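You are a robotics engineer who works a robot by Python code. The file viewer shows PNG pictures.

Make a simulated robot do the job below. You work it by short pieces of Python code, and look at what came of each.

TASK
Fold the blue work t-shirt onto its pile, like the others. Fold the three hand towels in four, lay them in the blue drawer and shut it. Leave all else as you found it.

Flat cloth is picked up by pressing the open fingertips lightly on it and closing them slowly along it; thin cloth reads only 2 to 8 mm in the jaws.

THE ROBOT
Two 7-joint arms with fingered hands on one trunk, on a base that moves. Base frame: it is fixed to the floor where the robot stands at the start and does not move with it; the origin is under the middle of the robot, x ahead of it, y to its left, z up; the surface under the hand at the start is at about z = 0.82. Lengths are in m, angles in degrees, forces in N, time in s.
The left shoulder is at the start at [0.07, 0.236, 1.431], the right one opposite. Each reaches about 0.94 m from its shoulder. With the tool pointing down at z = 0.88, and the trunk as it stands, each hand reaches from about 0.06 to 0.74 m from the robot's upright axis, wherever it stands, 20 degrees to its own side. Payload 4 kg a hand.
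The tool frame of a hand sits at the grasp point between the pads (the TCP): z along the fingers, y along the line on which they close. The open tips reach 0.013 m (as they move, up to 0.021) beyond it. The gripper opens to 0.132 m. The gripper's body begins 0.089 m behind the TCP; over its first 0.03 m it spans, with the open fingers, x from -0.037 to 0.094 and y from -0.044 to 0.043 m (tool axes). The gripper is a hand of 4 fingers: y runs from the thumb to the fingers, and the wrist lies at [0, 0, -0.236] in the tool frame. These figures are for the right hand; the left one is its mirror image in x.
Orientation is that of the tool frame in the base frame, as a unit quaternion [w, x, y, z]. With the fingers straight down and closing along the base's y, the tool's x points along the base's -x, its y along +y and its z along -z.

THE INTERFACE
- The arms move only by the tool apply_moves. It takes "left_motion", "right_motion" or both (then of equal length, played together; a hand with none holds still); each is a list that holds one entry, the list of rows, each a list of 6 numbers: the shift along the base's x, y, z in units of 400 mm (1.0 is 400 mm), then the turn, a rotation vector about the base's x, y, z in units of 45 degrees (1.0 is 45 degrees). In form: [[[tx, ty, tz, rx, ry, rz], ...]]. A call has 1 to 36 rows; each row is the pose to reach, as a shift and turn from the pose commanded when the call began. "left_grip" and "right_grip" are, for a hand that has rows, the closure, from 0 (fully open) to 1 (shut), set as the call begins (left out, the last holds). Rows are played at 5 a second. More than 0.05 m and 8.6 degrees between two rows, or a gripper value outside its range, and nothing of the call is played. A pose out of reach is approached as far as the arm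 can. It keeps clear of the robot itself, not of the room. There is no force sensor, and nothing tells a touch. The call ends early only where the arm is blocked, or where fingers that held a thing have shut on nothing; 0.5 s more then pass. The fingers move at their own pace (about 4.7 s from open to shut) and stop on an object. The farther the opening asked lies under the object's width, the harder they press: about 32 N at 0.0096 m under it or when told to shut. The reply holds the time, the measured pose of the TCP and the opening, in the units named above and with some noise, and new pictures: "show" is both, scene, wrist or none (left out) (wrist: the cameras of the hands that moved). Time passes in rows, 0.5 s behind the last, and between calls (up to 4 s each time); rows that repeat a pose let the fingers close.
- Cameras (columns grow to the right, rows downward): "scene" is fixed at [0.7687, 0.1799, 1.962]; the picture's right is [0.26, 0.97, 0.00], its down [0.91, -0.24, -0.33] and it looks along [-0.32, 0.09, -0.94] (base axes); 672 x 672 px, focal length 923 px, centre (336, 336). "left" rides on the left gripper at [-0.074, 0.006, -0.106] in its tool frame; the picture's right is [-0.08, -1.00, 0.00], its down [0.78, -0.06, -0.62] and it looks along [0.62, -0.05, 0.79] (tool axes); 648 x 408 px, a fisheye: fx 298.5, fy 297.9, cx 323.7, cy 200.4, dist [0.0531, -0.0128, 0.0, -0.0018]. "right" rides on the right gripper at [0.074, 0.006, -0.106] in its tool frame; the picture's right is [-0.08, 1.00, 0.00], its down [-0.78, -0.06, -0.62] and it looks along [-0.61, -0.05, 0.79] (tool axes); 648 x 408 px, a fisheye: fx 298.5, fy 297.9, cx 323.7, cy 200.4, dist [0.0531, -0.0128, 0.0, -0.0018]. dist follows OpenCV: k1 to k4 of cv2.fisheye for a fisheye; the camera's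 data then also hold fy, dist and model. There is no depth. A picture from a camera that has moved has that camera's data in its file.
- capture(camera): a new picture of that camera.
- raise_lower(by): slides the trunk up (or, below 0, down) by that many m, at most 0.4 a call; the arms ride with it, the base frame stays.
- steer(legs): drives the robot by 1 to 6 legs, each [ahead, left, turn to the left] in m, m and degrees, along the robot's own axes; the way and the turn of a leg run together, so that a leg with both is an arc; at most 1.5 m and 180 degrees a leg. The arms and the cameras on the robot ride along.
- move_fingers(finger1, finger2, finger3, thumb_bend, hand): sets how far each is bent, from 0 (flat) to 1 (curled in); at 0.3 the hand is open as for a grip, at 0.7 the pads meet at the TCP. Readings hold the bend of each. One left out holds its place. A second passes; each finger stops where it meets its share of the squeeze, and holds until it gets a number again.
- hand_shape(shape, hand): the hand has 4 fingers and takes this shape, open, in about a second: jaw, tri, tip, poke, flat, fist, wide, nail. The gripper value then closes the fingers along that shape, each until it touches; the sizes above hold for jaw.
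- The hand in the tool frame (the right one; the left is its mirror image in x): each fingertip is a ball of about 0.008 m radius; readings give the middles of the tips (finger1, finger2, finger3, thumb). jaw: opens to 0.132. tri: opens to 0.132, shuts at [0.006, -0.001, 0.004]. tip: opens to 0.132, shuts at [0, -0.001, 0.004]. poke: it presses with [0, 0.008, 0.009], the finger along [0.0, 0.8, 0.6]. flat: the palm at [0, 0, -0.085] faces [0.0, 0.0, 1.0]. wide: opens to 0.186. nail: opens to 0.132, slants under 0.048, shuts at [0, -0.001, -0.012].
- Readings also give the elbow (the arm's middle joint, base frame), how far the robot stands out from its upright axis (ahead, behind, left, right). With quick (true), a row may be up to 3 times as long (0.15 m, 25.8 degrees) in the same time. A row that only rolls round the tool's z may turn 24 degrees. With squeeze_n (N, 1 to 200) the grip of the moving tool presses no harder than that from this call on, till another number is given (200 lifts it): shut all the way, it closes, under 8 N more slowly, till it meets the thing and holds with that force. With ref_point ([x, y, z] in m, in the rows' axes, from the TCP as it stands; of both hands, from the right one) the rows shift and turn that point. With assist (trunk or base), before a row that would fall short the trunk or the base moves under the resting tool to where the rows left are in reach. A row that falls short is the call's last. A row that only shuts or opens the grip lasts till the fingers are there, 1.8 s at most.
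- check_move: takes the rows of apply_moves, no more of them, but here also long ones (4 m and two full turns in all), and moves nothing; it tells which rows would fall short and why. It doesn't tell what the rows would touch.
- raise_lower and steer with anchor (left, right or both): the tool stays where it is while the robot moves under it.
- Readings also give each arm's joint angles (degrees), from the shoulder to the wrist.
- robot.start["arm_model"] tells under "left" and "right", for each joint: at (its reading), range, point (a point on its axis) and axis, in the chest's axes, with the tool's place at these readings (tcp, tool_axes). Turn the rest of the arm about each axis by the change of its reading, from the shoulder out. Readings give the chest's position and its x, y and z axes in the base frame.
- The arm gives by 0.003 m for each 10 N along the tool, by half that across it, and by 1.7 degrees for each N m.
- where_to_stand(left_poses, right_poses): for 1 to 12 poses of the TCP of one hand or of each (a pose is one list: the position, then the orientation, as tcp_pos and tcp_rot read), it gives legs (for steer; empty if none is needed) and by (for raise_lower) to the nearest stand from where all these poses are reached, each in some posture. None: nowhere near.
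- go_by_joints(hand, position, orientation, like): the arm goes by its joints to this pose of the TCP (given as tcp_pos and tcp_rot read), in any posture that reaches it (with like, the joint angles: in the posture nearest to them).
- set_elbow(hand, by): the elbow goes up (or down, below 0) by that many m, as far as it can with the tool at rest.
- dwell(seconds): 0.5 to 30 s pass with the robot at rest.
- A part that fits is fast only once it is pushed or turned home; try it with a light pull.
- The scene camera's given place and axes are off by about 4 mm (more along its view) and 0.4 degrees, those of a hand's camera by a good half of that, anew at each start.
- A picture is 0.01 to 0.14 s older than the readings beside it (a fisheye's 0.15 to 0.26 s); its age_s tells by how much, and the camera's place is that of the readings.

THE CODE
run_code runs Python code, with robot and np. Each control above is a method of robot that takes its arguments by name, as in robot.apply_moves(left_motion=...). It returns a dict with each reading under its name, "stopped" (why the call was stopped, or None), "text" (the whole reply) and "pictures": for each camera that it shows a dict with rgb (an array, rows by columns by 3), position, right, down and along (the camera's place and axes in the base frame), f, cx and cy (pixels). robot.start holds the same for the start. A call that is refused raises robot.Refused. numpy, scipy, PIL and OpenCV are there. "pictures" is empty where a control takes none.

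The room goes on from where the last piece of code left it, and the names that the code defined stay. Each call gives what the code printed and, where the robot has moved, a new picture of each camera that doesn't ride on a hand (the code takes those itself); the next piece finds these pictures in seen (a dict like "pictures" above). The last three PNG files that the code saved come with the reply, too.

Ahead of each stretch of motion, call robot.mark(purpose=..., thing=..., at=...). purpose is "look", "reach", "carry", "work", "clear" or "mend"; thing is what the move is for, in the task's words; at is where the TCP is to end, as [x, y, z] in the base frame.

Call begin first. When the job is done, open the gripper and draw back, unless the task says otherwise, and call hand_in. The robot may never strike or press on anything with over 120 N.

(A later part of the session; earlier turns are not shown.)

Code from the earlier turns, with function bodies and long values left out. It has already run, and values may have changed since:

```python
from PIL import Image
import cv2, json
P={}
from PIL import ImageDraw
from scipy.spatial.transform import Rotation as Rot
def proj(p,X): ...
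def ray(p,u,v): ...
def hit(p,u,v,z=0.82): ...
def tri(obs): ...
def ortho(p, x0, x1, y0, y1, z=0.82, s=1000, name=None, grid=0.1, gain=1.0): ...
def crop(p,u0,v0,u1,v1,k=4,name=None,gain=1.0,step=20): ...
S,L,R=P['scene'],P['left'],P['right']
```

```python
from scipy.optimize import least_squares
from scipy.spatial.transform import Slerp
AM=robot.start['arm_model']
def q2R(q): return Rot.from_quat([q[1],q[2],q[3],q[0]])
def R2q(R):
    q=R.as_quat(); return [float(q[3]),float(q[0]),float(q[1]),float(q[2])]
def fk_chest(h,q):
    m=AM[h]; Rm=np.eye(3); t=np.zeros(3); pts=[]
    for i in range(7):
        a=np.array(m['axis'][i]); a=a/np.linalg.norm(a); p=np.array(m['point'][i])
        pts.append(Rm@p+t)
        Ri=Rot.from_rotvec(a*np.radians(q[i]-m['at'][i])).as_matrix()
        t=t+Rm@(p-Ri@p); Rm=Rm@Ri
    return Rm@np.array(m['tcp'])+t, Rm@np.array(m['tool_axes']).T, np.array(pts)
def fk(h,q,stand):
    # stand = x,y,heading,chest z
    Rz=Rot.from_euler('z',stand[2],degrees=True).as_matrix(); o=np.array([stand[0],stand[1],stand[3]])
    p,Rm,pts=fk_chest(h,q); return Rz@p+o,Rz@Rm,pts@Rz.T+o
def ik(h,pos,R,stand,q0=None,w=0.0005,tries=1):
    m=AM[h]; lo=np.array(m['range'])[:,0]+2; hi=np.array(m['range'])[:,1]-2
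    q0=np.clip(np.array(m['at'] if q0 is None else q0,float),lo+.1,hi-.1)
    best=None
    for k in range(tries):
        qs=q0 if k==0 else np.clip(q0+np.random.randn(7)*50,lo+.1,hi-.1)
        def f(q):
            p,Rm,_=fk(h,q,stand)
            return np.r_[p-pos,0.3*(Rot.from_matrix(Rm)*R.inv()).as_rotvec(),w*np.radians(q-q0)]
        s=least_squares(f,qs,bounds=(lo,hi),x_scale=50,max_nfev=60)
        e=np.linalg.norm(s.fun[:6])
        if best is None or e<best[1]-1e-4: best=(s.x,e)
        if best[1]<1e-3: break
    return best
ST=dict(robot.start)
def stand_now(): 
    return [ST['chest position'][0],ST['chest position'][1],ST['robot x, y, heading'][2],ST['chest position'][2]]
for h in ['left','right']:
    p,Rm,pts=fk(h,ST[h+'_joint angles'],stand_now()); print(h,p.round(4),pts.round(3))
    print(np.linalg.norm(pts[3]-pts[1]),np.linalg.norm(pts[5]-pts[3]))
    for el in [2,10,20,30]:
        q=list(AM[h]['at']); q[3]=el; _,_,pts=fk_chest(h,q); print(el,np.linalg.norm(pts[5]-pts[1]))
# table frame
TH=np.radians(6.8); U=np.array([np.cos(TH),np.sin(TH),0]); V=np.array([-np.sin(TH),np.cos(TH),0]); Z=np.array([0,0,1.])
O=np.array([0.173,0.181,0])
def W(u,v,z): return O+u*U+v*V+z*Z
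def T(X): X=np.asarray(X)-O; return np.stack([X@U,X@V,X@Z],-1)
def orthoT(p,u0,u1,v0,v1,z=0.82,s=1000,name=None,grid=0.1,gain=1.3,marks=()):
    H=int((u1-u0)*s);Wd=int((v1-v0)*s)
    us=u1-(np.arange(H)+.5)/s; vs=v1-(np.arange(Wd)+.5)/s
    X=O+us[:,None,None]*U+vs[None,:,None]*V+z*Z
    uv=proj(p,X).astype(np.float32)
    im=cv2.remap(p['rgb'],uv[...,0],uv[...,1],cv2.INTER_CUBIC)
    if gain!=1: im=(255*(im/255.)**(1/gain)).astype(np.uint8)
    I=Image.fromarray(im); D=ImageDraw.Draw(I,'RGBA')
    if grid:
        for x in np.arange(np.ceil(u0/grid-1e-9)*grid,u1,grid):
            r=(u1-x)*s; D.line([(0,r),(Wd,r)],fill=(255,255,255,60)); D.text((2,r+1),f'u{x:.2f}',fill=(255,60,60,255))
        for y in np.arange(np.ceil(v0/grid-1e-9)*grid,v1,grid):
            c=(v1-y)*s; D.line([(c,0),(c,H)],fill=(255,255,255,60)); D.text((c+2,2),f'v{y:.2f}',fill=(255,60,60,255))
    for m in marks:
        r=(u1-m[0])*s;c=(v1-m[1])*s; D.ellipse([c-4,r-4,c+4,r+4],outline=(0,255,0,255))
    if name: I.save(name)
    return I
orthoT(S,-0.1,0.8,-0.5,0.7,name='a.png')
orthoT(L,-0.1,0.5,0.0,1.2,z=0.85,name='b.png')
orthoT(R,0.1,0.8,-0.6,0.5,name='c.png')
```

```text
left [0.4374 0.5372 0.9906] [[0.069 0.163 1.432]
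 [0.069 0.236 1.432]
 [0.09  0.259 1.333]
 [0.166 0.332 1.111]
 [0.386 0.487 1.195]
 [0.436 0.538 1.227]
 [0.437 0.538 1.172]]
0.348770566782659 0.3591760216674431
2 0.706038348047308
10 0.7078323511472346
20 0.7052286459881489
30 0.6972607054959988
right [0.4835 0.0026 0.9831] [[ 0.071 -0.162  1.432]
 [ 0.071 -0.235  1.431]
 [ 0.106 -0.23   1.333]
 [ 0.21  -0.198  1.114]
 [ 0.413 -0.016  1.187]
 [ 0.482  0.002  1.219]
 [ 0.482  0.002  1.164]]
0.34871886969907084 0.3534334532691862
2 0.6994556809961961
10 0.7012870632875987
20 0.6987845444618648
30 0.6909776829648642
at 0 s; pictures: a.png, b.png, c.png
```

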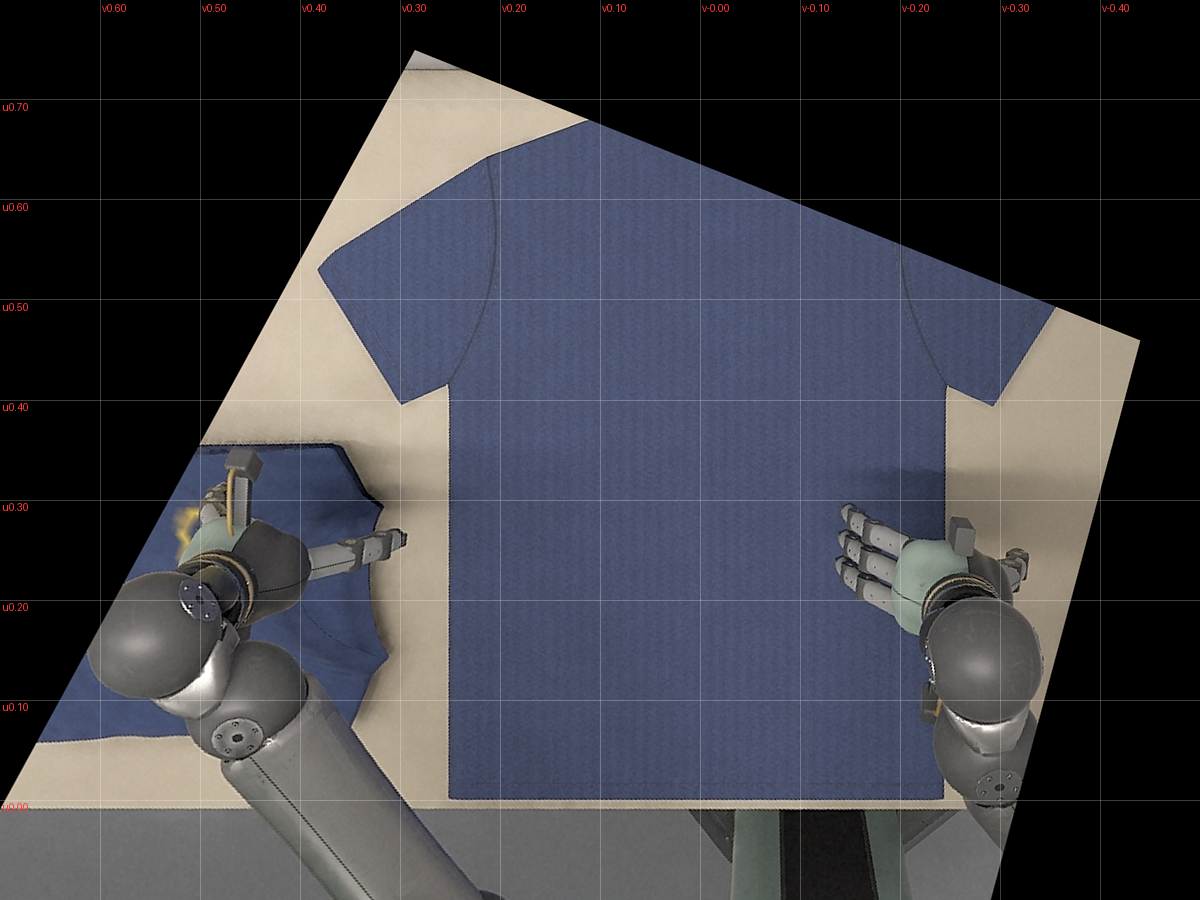

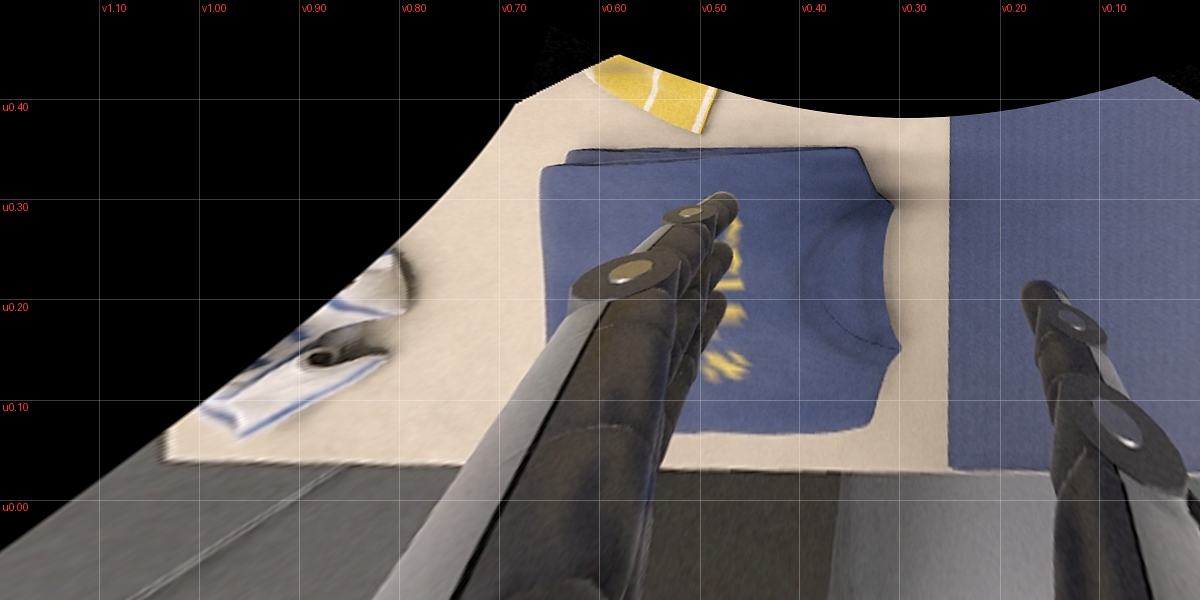

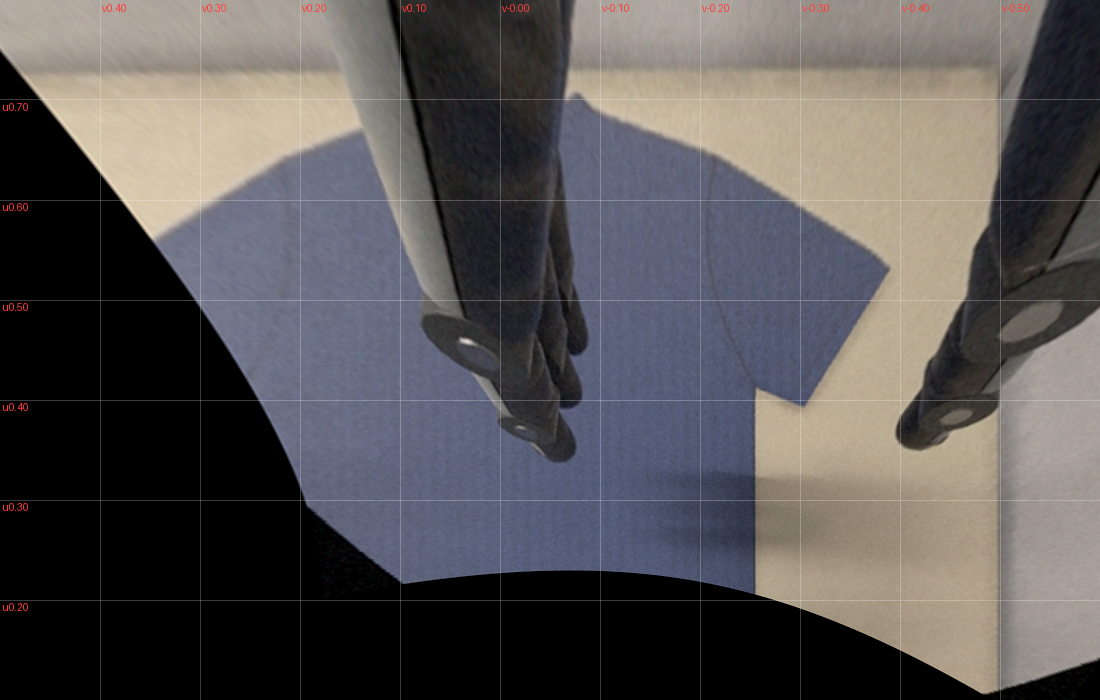

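```python
print(proj(S,R['position']),proj(S,L['position']))
crop(S,0,260,220,500,4,'a.png',1.6)
CMD={h:[np.array(ST[h+'_tcp_pos']),q2R(ST[h+'_tcp_rot'])] for h in ['left','right']}
GR={'left':0.0,'right':0.0}
def upd(r):
    for k,v in r.items():
        if k not in ('pictures',): ST[k]=v
def sync(hs=('left','right')):
    for h in hs: CMD[h]=[np.array(ST[h+'_tcp_pos']),q2R(ST[h+'_tcp_rot'])]
def rows_of(h,poses):
    p0,R0=CMD[h]
    return [[[float(x) for x in np.r_[(np.asarray(p)-p0)/0.4,np.degrees((Rr*R0.inv()).as_rotvec())/45]] for p,Rr in poses]]
def rep(r,full=True):
    s=f"t={r.get('time_s')} stopped={r.get('stopped')}"
    for h in ['left','right']:
        p=np.array(ST[h+'_tcp_pos']); e=p-CMD[h][0]; er=np.degrees((q2R(ST[h+'_tcp_rot'])*CMD[h][1].inv()).magnitude())
        s+=f"\n {h[0].upper()} uvz={T(p).round(4)} err_mm={(np.array([e@U,e@V,e[2]])*1000).round(1)} {er:.1f}deg w={ST[h+'_grip_width']}"
        if full: s+=f" q={ST[h+'_joint angles']} elb={T(ST[h+'_elbow']).round(2)}"
    if full: s+=f"\n base={ST['robot x, y, heading']} chest z={ST['chest position'][2]} out={ST['stands out']}"
    print(s)
def play(left=None,right=None,lg=None,rg=None,quiet=False,**kw):
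    a={}
    if left is not None: a['left_motion']=rows_of('left',left)
    if right is not None: a['right_motion']=rows_of('right',right)
    if lg is not None: a['left_grip']=float(lg); GR['left']=lg
    if rg is not None: a['right_grip']=float(rg); GR['right']=rg
    r=robot.apply_moves(**a,**kw); upd(r)
    if left is not None: CMD['left']=[np.array(left[-1][0],float),left[-1][1]]
    if right is not None: CMD['right']=[np.array(right[-1][0],float),right[-1][1]]
    if not quiet or r['stopped']: rep(r)
    if r['stopped']:
        print(r['text'][:600]); sync([h for h,x in (('left',left),('right',right)) if x is not None])
    return r
def chk(left=None,right=None):
    a={}
    if left is not None: a['left_motion']=rows_of('left',left)
    if right is not None: a['right_motion']=rows_of('right',right)
    r=robot.check_move(**a); print(r['text']); return r
from scipy.interpolate import PchipInterpolator, CubicSpline
def dense(keys,n=400):
    # smooth path through key poses (first is the start), uniform in key index
    k=len(keys); t=np.arange(k); s=np.linspace(0,k-1,n)
    Pp=np.array([x[0] for x in keys],float)
    pos=PchipInterpolator(t,Pp,axis=0)(s) if k>2 else Pp[0]+s[:,None]*(Pp[1]-Pp[0])
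    rot=Slerp(t,Rot.concatenate([x[1] for x in keys]))(s)
    return pos,rot
def paths(left=None,right=None,step=0.035,rstep=7.0,ease=True,nmin=1,start=None):
    D={}
    for h,k in (('left',left),('right',right)):
        if k is not None: D[h]=dense([tuple((start or CMD)[h])]+list(k))
    c=np.zeros(399)
    for pos,rot in D.values():
        c=np.maximum(c,np.maximum(np.linalg.norm(np.diff(pos,axis=0),axis=1)/step,np.degrees((rot[1:]*rot[:-1].inv()).magnitude())/rstep))
    C=np.r_[0,np.cumsum(c+1e-9)]
    n=max(nmin,int(np.ceil(C[-1]+(1 if ease and C[-1]>2 else 0))))
    w=np.ones(n)
    if ease and n>3: w[0]=w[-1]=0.5
    tt=np.cumsum(w)/w.sum()*C[-1]
    fi=np.interp(tt,C,np.arange(400))
    out={}
    for h,(pos,rot) in D.items():
        sl=Slerp(np.arange(400),rot)
        out[h]=[(np.array([np.interp(f,np.arange(400),pos[:,j]) for j in range(3)]),sl(min(f,399))) for f in fi]
    return out
def go(left=None,right=None,lg=None,rg=None,step=0.035,rstep=7.0,nmin=1,quiet=False,**kw):
    o=paths(left,right,step,rstep,nmin=nmin)
    n=len(next(iter(o.values()))); i=0
    while i<n:
        j=min(n,i+36)
        if 0<n-j<4: j=n-4
        # keep each call's turn under 170 degrees
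        for h in o:
            for m in range(i,j):
                if np.degrees((o[h][m][1]*CMD[h][1].inv()).magnitude())>170: j=m; break
        r=play(o['left'][i:j] if left is not None else None,o['right'][i:j] if right is not None else None,lg if i==0 else None,rg if i==0 else None,quiet=quiet or j<n,**kw)
        if r['stopped']: return r
        i=j
    return r
R0=q2R([0,0,1,0])
def ori(yaw=0,tilt=0,tdir=0):
    # yaw about z (table frame; 0: thumb->fingers along +v, tool x along -u); then fingers lean by tilt toward table direction tdir (0:+u, 90:+v)
    a=TH+np.radians(tdir); ax=np.array([np.sin(a),-np.cos(a),0])
    return Rot.from_rotvec(ax*np.radians(tilt))*Rot.from_euler('z',TH+np.radians(yaw))*R0
def cap(c,name=None,k=2,flip=False,gain=1.3):
    p=robot.capture(camera=c)['pictures'][c]
    if name:
        im=(255*(p['rgb']/255.)**(1/gain)).astype(np.uint8)
        I=Image.fromarray(im).resize((im.shape[1]*k,im.shape[0]*k),Image.BICUBIC)
        if flip: I=I.rotate(180)
        I.save(name)
    return p
k1=(np.array([0.14,0.68,1.06]),ori(-65,25,115))
k2=(np.array([-0.06,0.62,1.06]),ori(-140,15,50))
o=paths([k1,k2]); print(len(o['left']))
r=chk(left=o['left']); print(r.keys())
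```

```text
[ 75.95906098 341.8845575 ] [617.79506216 304.28527036]
23
left hand would fall short: row 2, 3, 4, 5, 6, 7, 8, 9, 10, 11, 12, 13, 14, 15, 16, 17, 18, 21, 22, 23 (row 2: joint 6 at its end (1 is at the shoulder); short by 0.023 m and 3.0 degrees; another posture of the arm reaches the last pose; with assist the robot looks for a place from which the rows are in reach)
left fingertips at the last pose, as now bent (base frame): [[-0.021, 0.554, 1.047], [-0.006, 0.57, 1.053], [0.009, 0.586, 1.059], [-0.116, 0.672, 1.061]]
dict_keys(['stopped', 'text', 'left hand would fall short', 'left fingertips at the last pose, as now bent (base frame)', 'pictures'])
at 0 s; pictures: scene, a.png
```

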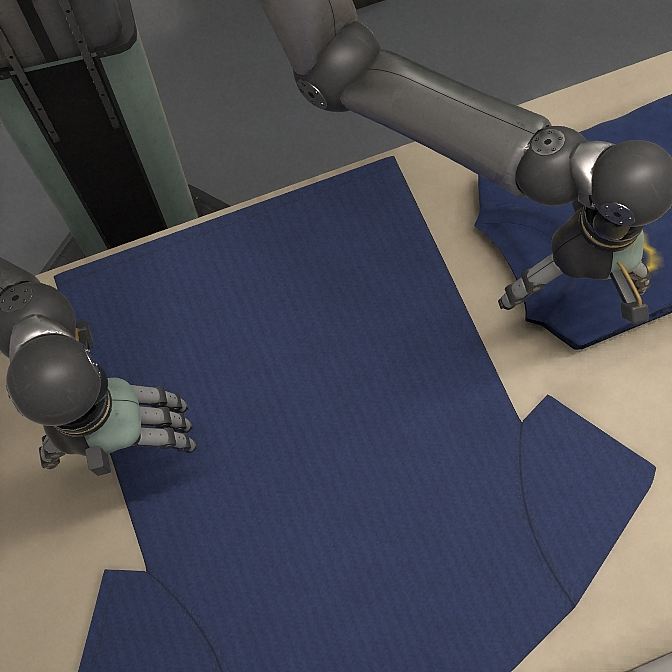

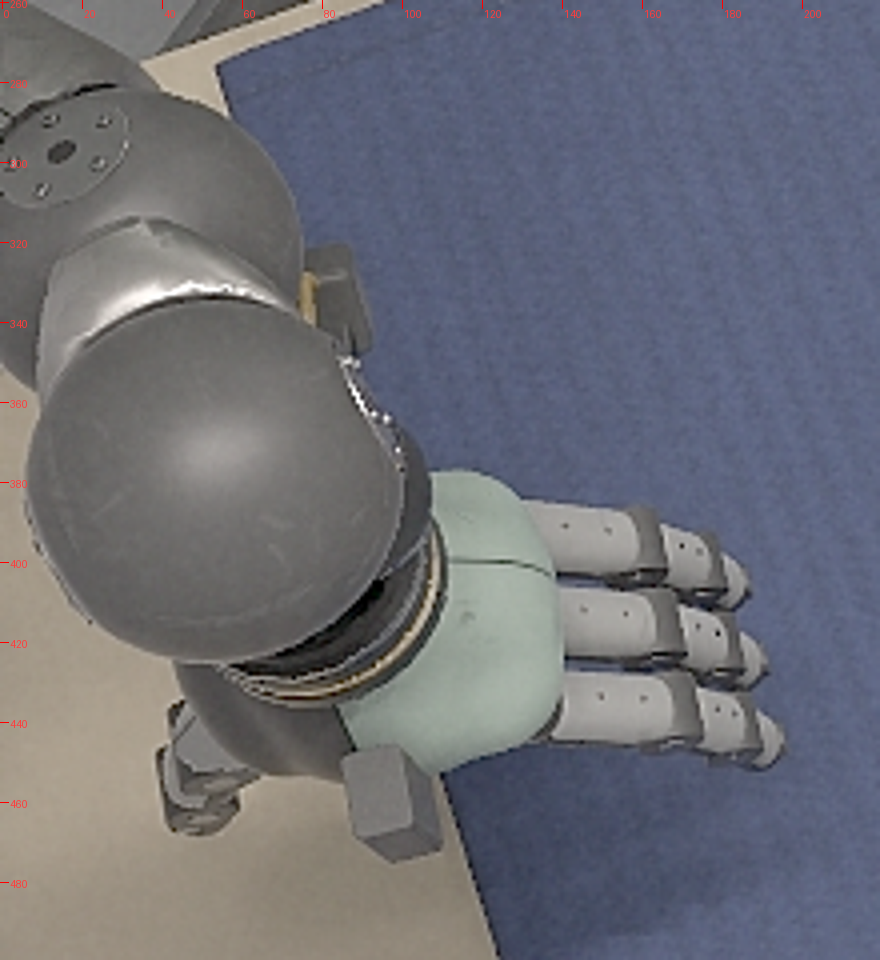

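```python
for k1,k2 in [((np.array([0.20,0.70,0.98]),ori(-65,22,115)),(np.array([-0.02,0.66,0.97]),ori(-135,15,60))),
              ((np.array([0.22,0.72,0.99]),ori(-60,28,100)),(np.array([0.0,0.70,0.98]),ori(-135,20,70)))]:
    o=paths([k1,k2]); print(len(o['left']))
    r=chk(left=o['left'])
    q=ST['left_joint angles']
    for p,Rr in o['left'][::4]:
        q,e=ik('left',p,Rr,stand_now(),q); print(q.round(0),round(e,4),fk('left',q,stand_now())[2][3].round(2))
```

```text
21
every row is in reach
left fingertips at the last pose, as now bent (base frame): [[0.024, 0.598, 0.956], [0.038, 0.615, 0.962], [0.052, 0.633, 0.967], [-0.081, 0.706, 0.972]]
[  13.   12.   38.   95.    0. -113.   47.] 0.0022 [0.17 0.33 1.11]
[   7.   17.   49.   94.  -12. -112.   24.] 0.0 [0.13 0.36 1.11]
[  -3.   17.   60.   99.  -25. -105.    2.] 0.0 [0.07 0.36 1.11]
[ -3.   7.  81. 108. -40. -98. -29.] 0.0 [0.05 0.31 1.09]
[ 13.   7. 112. 109. -55. -98. -76.] 0.0 [0.13 0.31 1.1 ]
[  23.   19.  135.  108.  -60. -107. -121.] 0.0 [0.17 0.37 1.13]
21
every row is in reach
left fingertips at the last pose, as now bent (base frame): [[0.044, 0.64, 0.959], [0.058, 0.657, 0.966], [0.072, 0.674, 0.973], [-0.061, 0.746, 0.988]]
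[  13.   12.   38.   95.    0. -113.   48.] 0.0011 [0.17 0.33 1.11]
[   6.   19.   47.   95.  -11. -109.   28.] 0.0 [0.12 0.37 1.11]
[ -9.  19.  56. 101. -24. -98.  11.] 0.0 [0.04 0.37 1.11]
[ -8.   8.  77. 108. -43. -90. -19.] 0.0 [0.03 0.32 1.1 ]
[ 10.   8. 108. 108. -64. -92. -62.] 0.0 [0.12 0.32 1.1 ]
[  21.   20.  131.  104.  -72. -102. -105.] 0.0 [0.16 0.38 1.13]
at 0 s; pictures: scene
```

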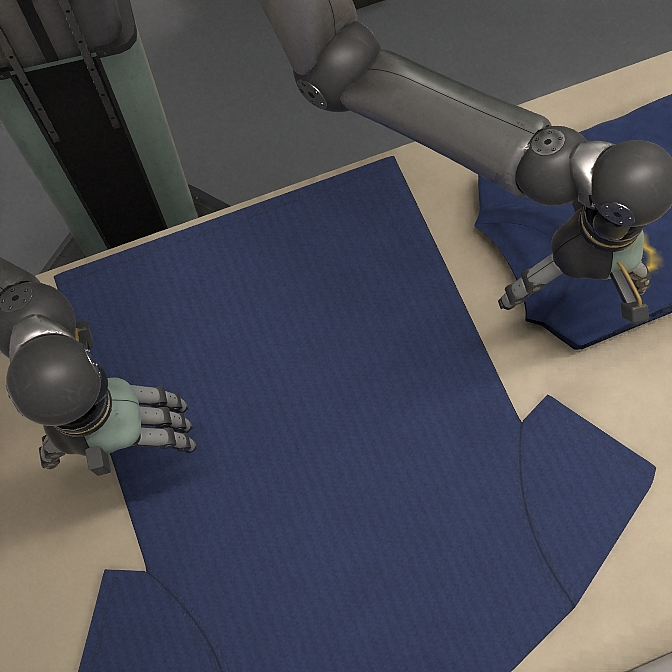

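```python
k1=(np.array([0.22,0.72,0.99]),ori(-60,28,100))
robot.mark(purpose='look',thing='blue drawer and hand towels',at=[0.22,0.72,0.99])
go(left=[k1])
A1=cap('left','a.png',flip=True,gain=1.5)
```

```text
t=3.1 stopped=None
 L uvz=[0.1097 0.5283 0.9912] err_mm=[-0.8 -1.3  1.2] 0.2deg w=0.1317 q=[-14.6, 17.1, 55.8, 106.0, -14.2, -94.9, -0.6] elb=[-0.15  0.2   1.11]
 R uvz=[ 0.2885 -0.2156  0.9807] err_mm=[-0.2  0.4  0.3] 0.1deg w=0.132 q=[19.7, -2.7, -39.9, 94.6, 26.7, -113.7, -76.4] elb=[-0.01 -0.38  1.11]
 base=[0.0032, -0.0023, 0.3] chest z=1.4311 out=[0.53, 0.29, 0.79, 0.3]
at 3 s; pictures: scene, a.png
```

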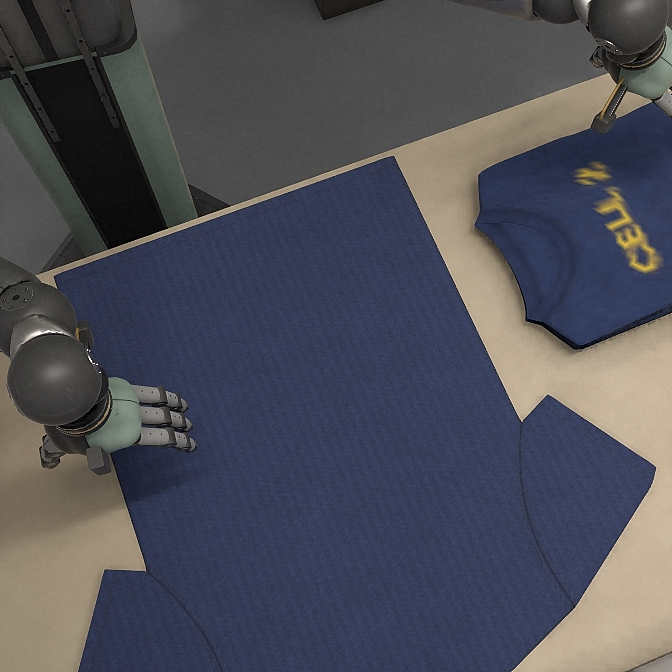

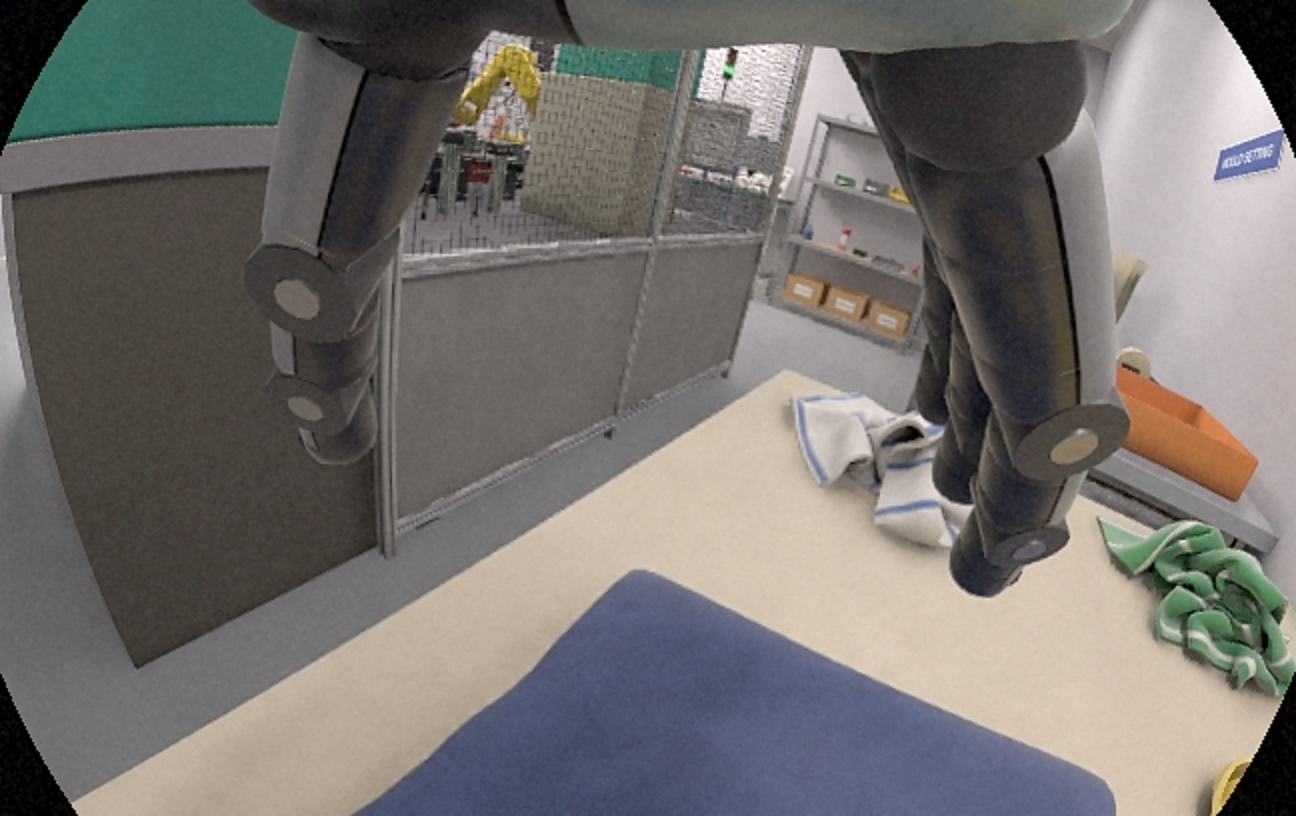

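```python
S1=seen['scene']
k2=(np.array([-0.04,0.70,0.97]),ori(-130,15,70))
robot.mark(purpose='look',thing='blue drawer and the space under the table',at=list(k2[0]))
o=paths([k2]); r=chk(left=o['left'])
if 'every row' in r['text']:
    go(left=[k2])
    A2=cap('left','a.png',flip=True,gain=1.5)
    orthoT(S1,-0.1,0.5,0.1,0.8,z=0.85,s=1500,name='b.png')
```

```text
every row is in reach
left fingertips at the last pose, as now bent (base frame): [[0.009, 0.642, 0.955], [0.022, 0.661, 0.96], [0.034, 0.679, 0.966], [-0.105, 0.741, 0.974]]
t=5.9 stopped=None
 L uvz=[-0.1507  0.5398  0.9713] err_mm=[-0.7 -0.7  1.3] 0.3deg w=0.132 q=[15.1, 20.5, 131.1, 100.8, -57.6, -104.0, -111.7] elb=[-0.02  0.2   1.12]
 R uvz=[ 0.2888 -0.2159  0.9805] err_mm=[0.1 0.1 0.1] 0.1deg w=0.132 q=[19.8, -2.7, -39.9, 94.5, 26.7, -113.8, -76.5] elb=[-0.01 -0.38  1.11]
 base=[0.0032, -0.0023, 0.3] chest z=1.4306 out=[0.53, 0.29, 0.76, 0.3]
at 6 s; pictures: scene, a.png, b.png
```

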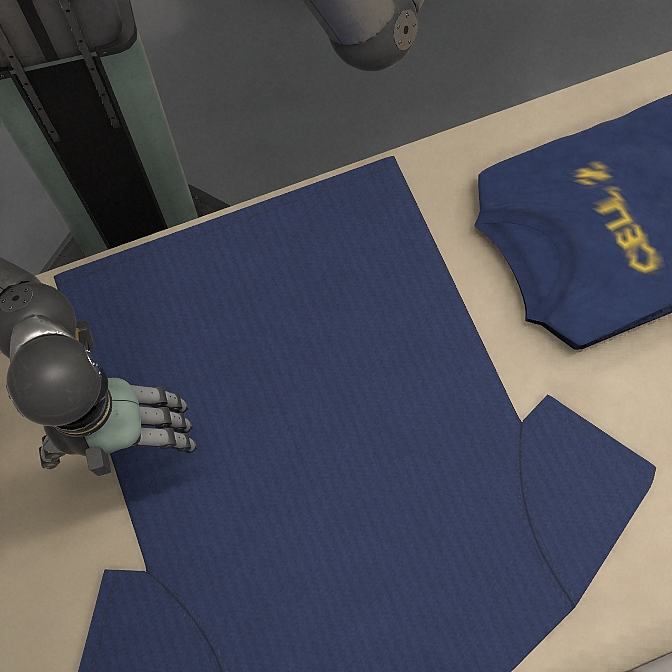

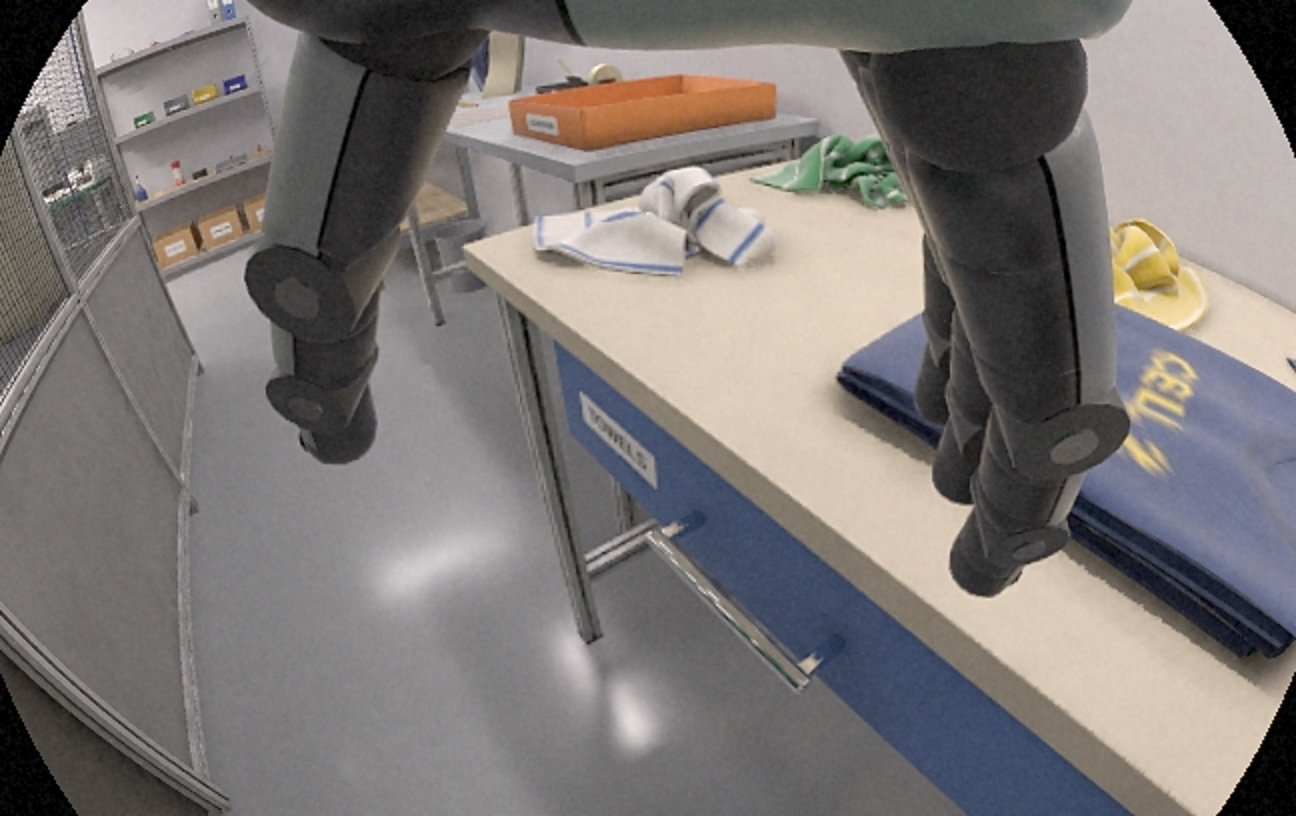

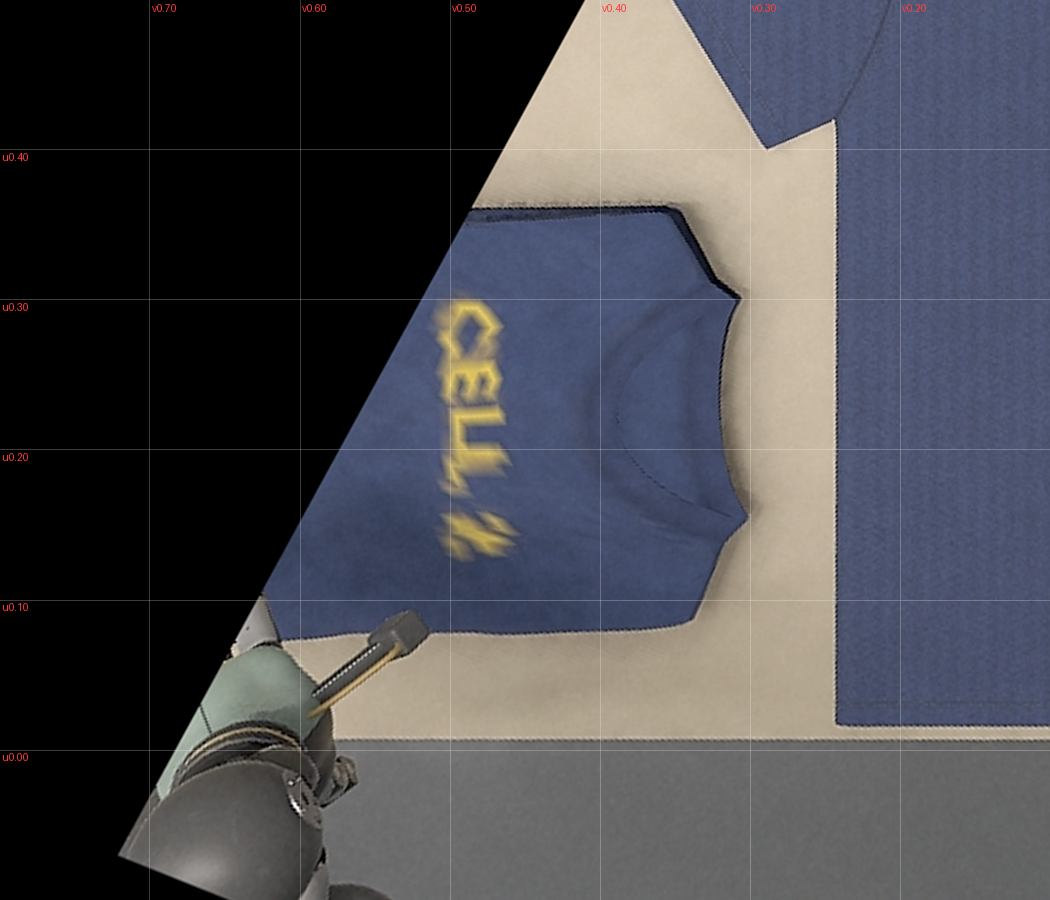

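```python
S2=seen['scene']
def fl(u,v): return (647.5-(u-0.5)/2 -0.5, 407.5-(v-0.5)/2-0.5)   # from flipped 2x picture to raw pixel
def hitu(p,u,v,uu):
    d=ray(p,u,v); t=(uu-T(p['position'])[0])/(d@U); return T(p['position']+t*d)
print('leg foot',T(hit(A2,*fl(592,642),0)))
print('fence feet A2',T(hit(A2,*fl(196,514),0)),T(hit(A2,*fl(201,373),0)),T(hit(A2,*fl(228,812),0)))
print('fence A1',T(hit(A1,*fl(137,667),0)),T(hit(A1,*fl(390,557),0)),T(hit(A1,*fl(610,438),0)),T(hit(A1,*fl(726,378),0)))
print('scene panel',T(hit(S1,323,19,0)),T(hit(S1,384,0,0)))
X,e=tri([(A1,*fl(786,369)),(A2,*fl(463,246))]); print('table corner',T(X),e)
X,e=tri([(A1,*fl(638,569)),(A2,*fl(843,366))]); print('pile corner',T(X),e)
X,e=tri([(A1,*fl(823,486)),(A2,*fl(683,274))]); print('white corner',T(X),e)
X,e=tri([(A1,*fl(1098,517)),(A2,*fl(751,180))]); print('green corner',T(X),e)
for uu in [0.0,0.02,0.04]:
    print(uu,'drawer',[hitu(A2,*fl(*a),uu).round(3) for a in [(555,342),(570,432),(960,812),(697,520),(835,645)]])
print([T(hit(A2,*fl(*a),0.82)).round(3) for a in [(463,246),(700,428),(1000,645),(1220,812)]])
print([hitu(A2,*fl(*a),-0.012).round(3) for a in [(470,270),(700,462),(1000,698),(1140,812)]])
I=Image.fromarray(A2['rgb']).rotate(180).resize((648*4,408*4),Image.BICUBIC)
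I.crop((900,600,2592,1632)).save('a.png')
orthoT(A2,-0.1,0.8,0.2,1.3,z=0.825,name='b.png')
orthoT(A1,-0.1,0.8,0.2,1.3,z=0.825,name='c.png')
```

```text
leg foot [0.01238545 1.07969151 0.        ]
fence feet A2 [-0.81075888  2.10363083  0.        ] [-0.81036903  3.14103527  0.        ] [-0.81706948  1.11365062  0.        ]
fence A1 [-0.87655961  0.45507978  0.        ] [-0.80795109  1.1237184   0.        ] [-0.8028344   2.10711149  0.        ] [-0.78003977  3.10302784  0.        ]
scene panel [-0.85398656  0.47124817  0.        ] [-0.85036664  0.63892946  0.        ]
table corner [-0.01509176  1.13856658  0.81529866] [array([-0.,  0.]), array([ 0. , -0.1])]
pile corner [0.06477091 0.64559469 0.84973839] [array([ 0.3, -0.5]), array([0.2, 0.5])]
white corner [0.1110899  0.87146732 0.82170978] [array([ 0.1, -0.2]), array([0.1, 0.1])]
green corner [0.39438972 1.07530941 0.81982695] [array([ 0.2, -0.4]), array([0.1, 0.3])]
0.0 drawer [array([0.   , 0.939, 0.76 ]), array([-0.   ,  0.943,  0.642]), array([-0.   ,  0.423,  0.633]), array([-0.   ,  0.716,  0.692]), array([-0.   ,  0.564,  0.693])]
0.02 drawer [array([0.02 , 0.987, 0.731]), array([0.02 , 0.992, 0.601]), array([0.02 , 0.419, 0.591]), array([0.02 , 0.742, 0.657]), array([0.02 , 0.574, 0.657])]
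0.04 drawer [array([0.04 , 1.035, 0.702]), array([0.04, 1.04, 0.56]), array([0.04 , 0.416, 0.549]), array([0.04 , 0.768, 0.621]), array([0.04 , 0.585, 0.621])]
[array([-0.019,  1.126,  0.82 ]), array([-0.021,  0.684,  0.82 ]), array([-0.014,  0.471,  0.82 ]), array([-0.011,  0.336,  0.82 ])]
[array([-0.012,  1.143,  0.781]), array([-0.012,  0.696,  0.777]), array([-0.012,  0.456,  0.784]), array([-0.012,  0.361,  0.784])]
at 6 s; pictures: a.png, b.png, c.png
```

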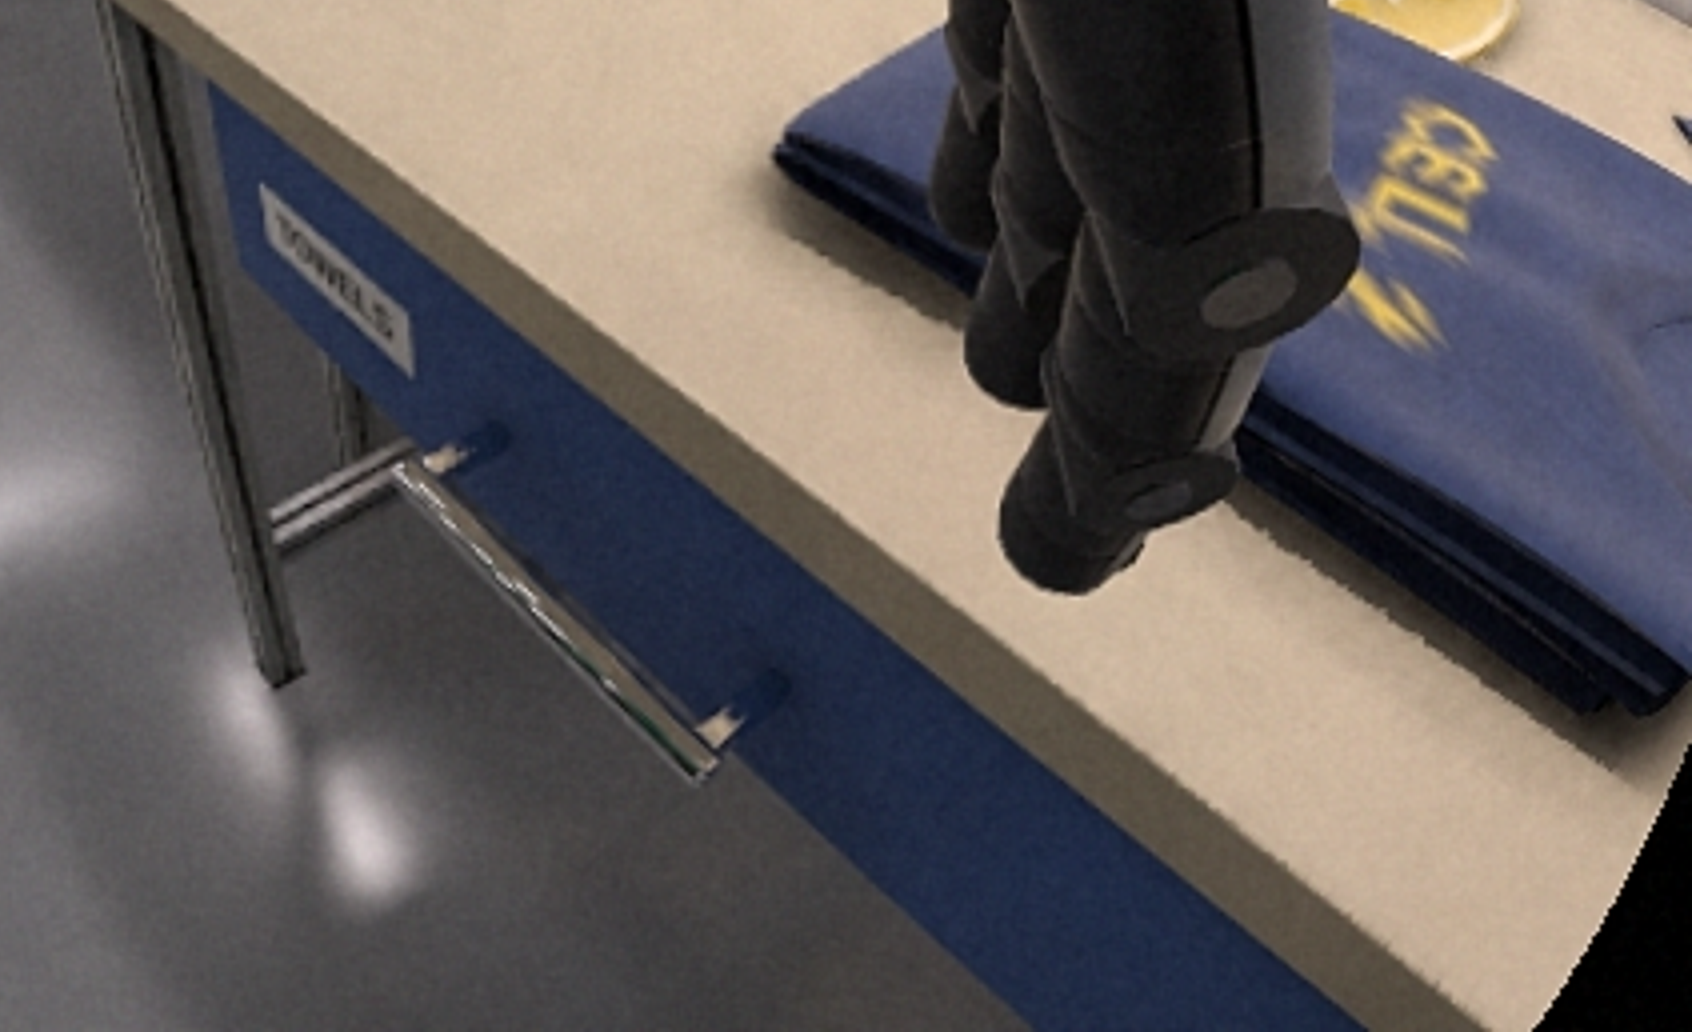

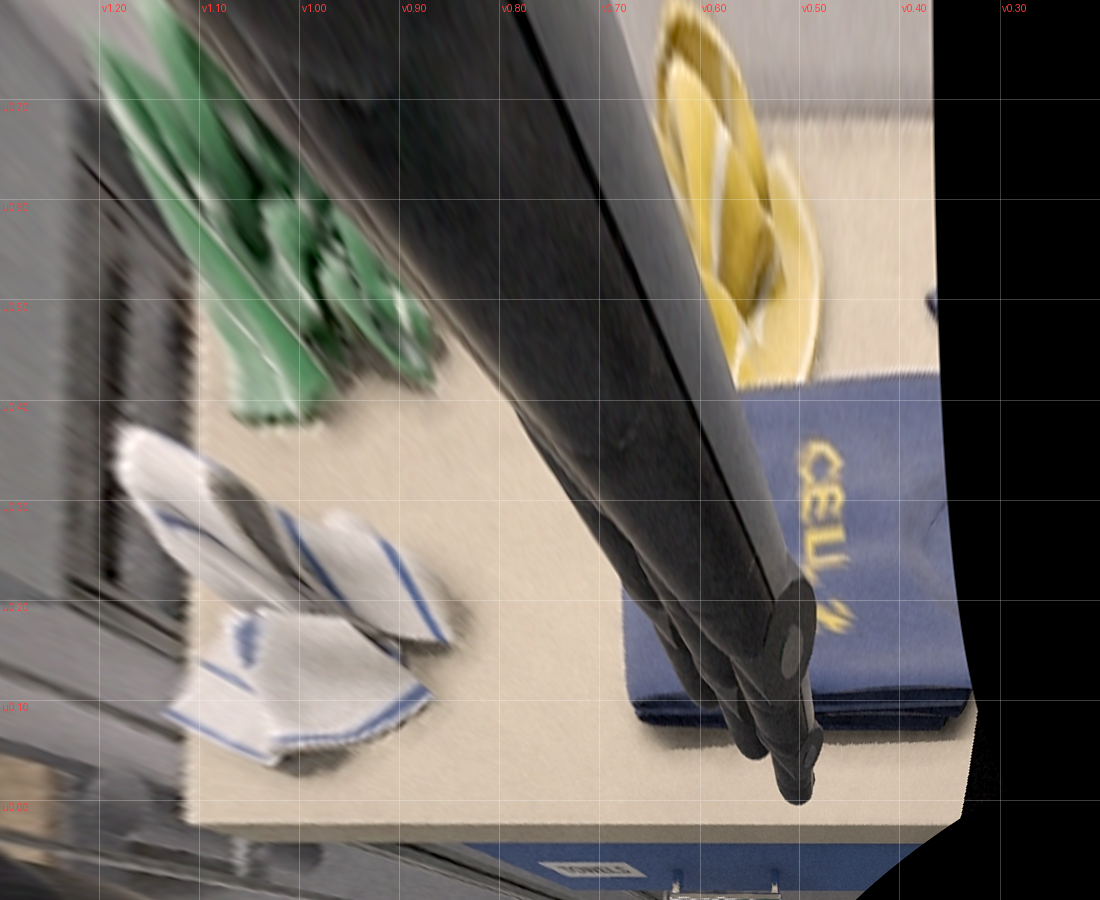

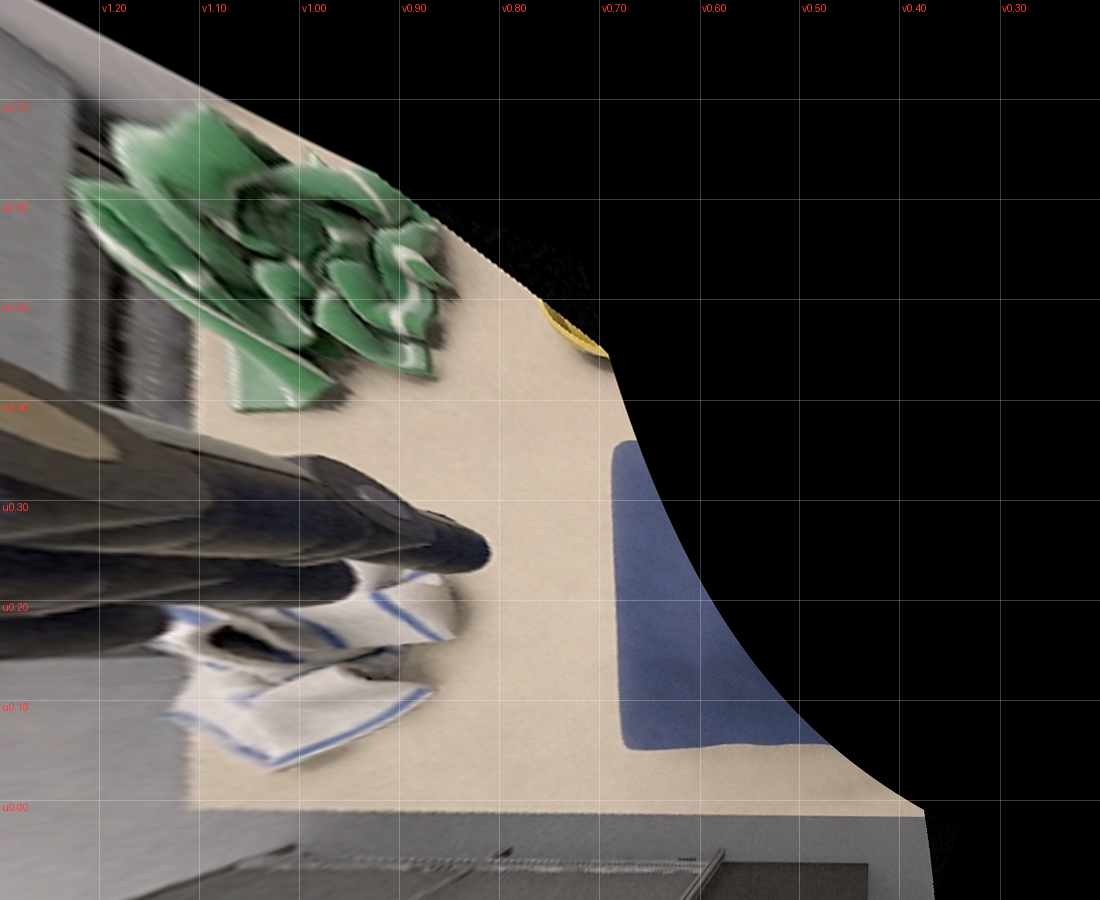

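```python
crop(S2,0,0,240,300,4,'a.png',1.8)
crop(L,490,250,620,408,7,'b.png',1.8,step=10)
def swivel_scan(h,pos,R,stand,n=40,seed=0):
    rs=np.random.RandomState(seed); out=[]
    m=AM[h]; lo=np.array(m['range'])[:,0]; hi=np.array(m['range'])[:,1]
    for k in range(n):
        q0=np.array(m['at'])+rs.randn(7)*np.array([30,25,40,25,30,25,80])
        q,e=ik(h,pos,R,stand,q0,w=1e-4)
        if e<1e-3: out.append((np.min(np.minimum(q-lo,hi-q)),q,T(fk(h,q,stand)[2][3])))
    out.sort(key=lambda a:-a[0]); return out
def standT(u,v,hd,z): p=W(u,v,0); return [p[0],p[1],6.8+hd,z]
for z in [1.33,1.28]:
    st=standT(-0.165,0,0,z); print('z',z)
    for nm,h,p,Rr in [('far start','right',W(0.52,-0.33,0.835),ori(0)),('far end','right',W(0.52,0.05,0.85),ori(0,25,30)),
                      ('near start','left',W(0.03,-0.21,0.835),ori(0)),('near mid','left',W(0.03,-0.14,0.89),ori(0,20,-90)),('near end','left',W(0.03,-0.08,0.85),ori(0,35,-90)),
                      ('shoulder','left',W(0.63,0.12,0.84),ori(0,20,0)),('hem end','left',W(0.04,0.12,0.85),ori(0,20,0))]:
        o=swivel_scan(h,p,Rr,st,8)
        print(nm,len(o),(round(o[0][0]),o[0][1].round(0),o[0][2].round(2)) if o else None)
```

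```text
z 1.33
far start 8 (27, array([ 46.,   8.,   7.,  42., -22., -88., -79.]), array([ 0.17, -0.29,  1.11]))
far end 8 (12, array([ 34., -11., -21.,  60., -17., -69., -49.]), array([ 0.12, -0.16,  1.07]))
near start 6 (8, array([   7.,  -12.,  -79.,   93.,   17., -107.,  153.]), array([-0.05,  0.13,  1.  ]))
near mid 7 (16, array([-10.,   4., -64., 124.,  12., -99., 142.]), array([-0.14,  0.23,  0.99]))
near end 8 (17, array([  13.,   31.,  -68.,  127.,  -55.,  -51., -135.]), array([-0.01,  0.39,  1.03]))
shoulder 0 None
hem end 4 (3, array([-51.,  -7., -39., 141.,  73., -49.,  30.]), array([-0.35,  0.17,  1.1 ]))
z 1.28
far start 8 (19, array([  47.,    5.,   -1.,   48.,   35.,  -96., -128.]), array([ 0.18, -0.27,  1.07]))
far end 8 (10, array([ 33., -13., -18.,  67., -14., -78., -54.]), array([ 0.11, -0.15,  1.02]))
near start 0 None
near mid 7 (8, array([ -11.,   -1.,  -62.,  129.,    0., -107.,  149.]), array([-0.15,  0.2 ,  0.94]))
near end 8 (10, array([  24.,   28.,  -71.,  134.,  -69.,  -50., -112.]), array([0.04, 0.37, 0.99]))
shoulder 6 (18, array([ 55.,  -5., -13.,  33., -10., -68., 113.]), array([0.2 , 0.2 , 1.11]))
hem end 0 None
at 6 s; pictures: a.png, b.png
```

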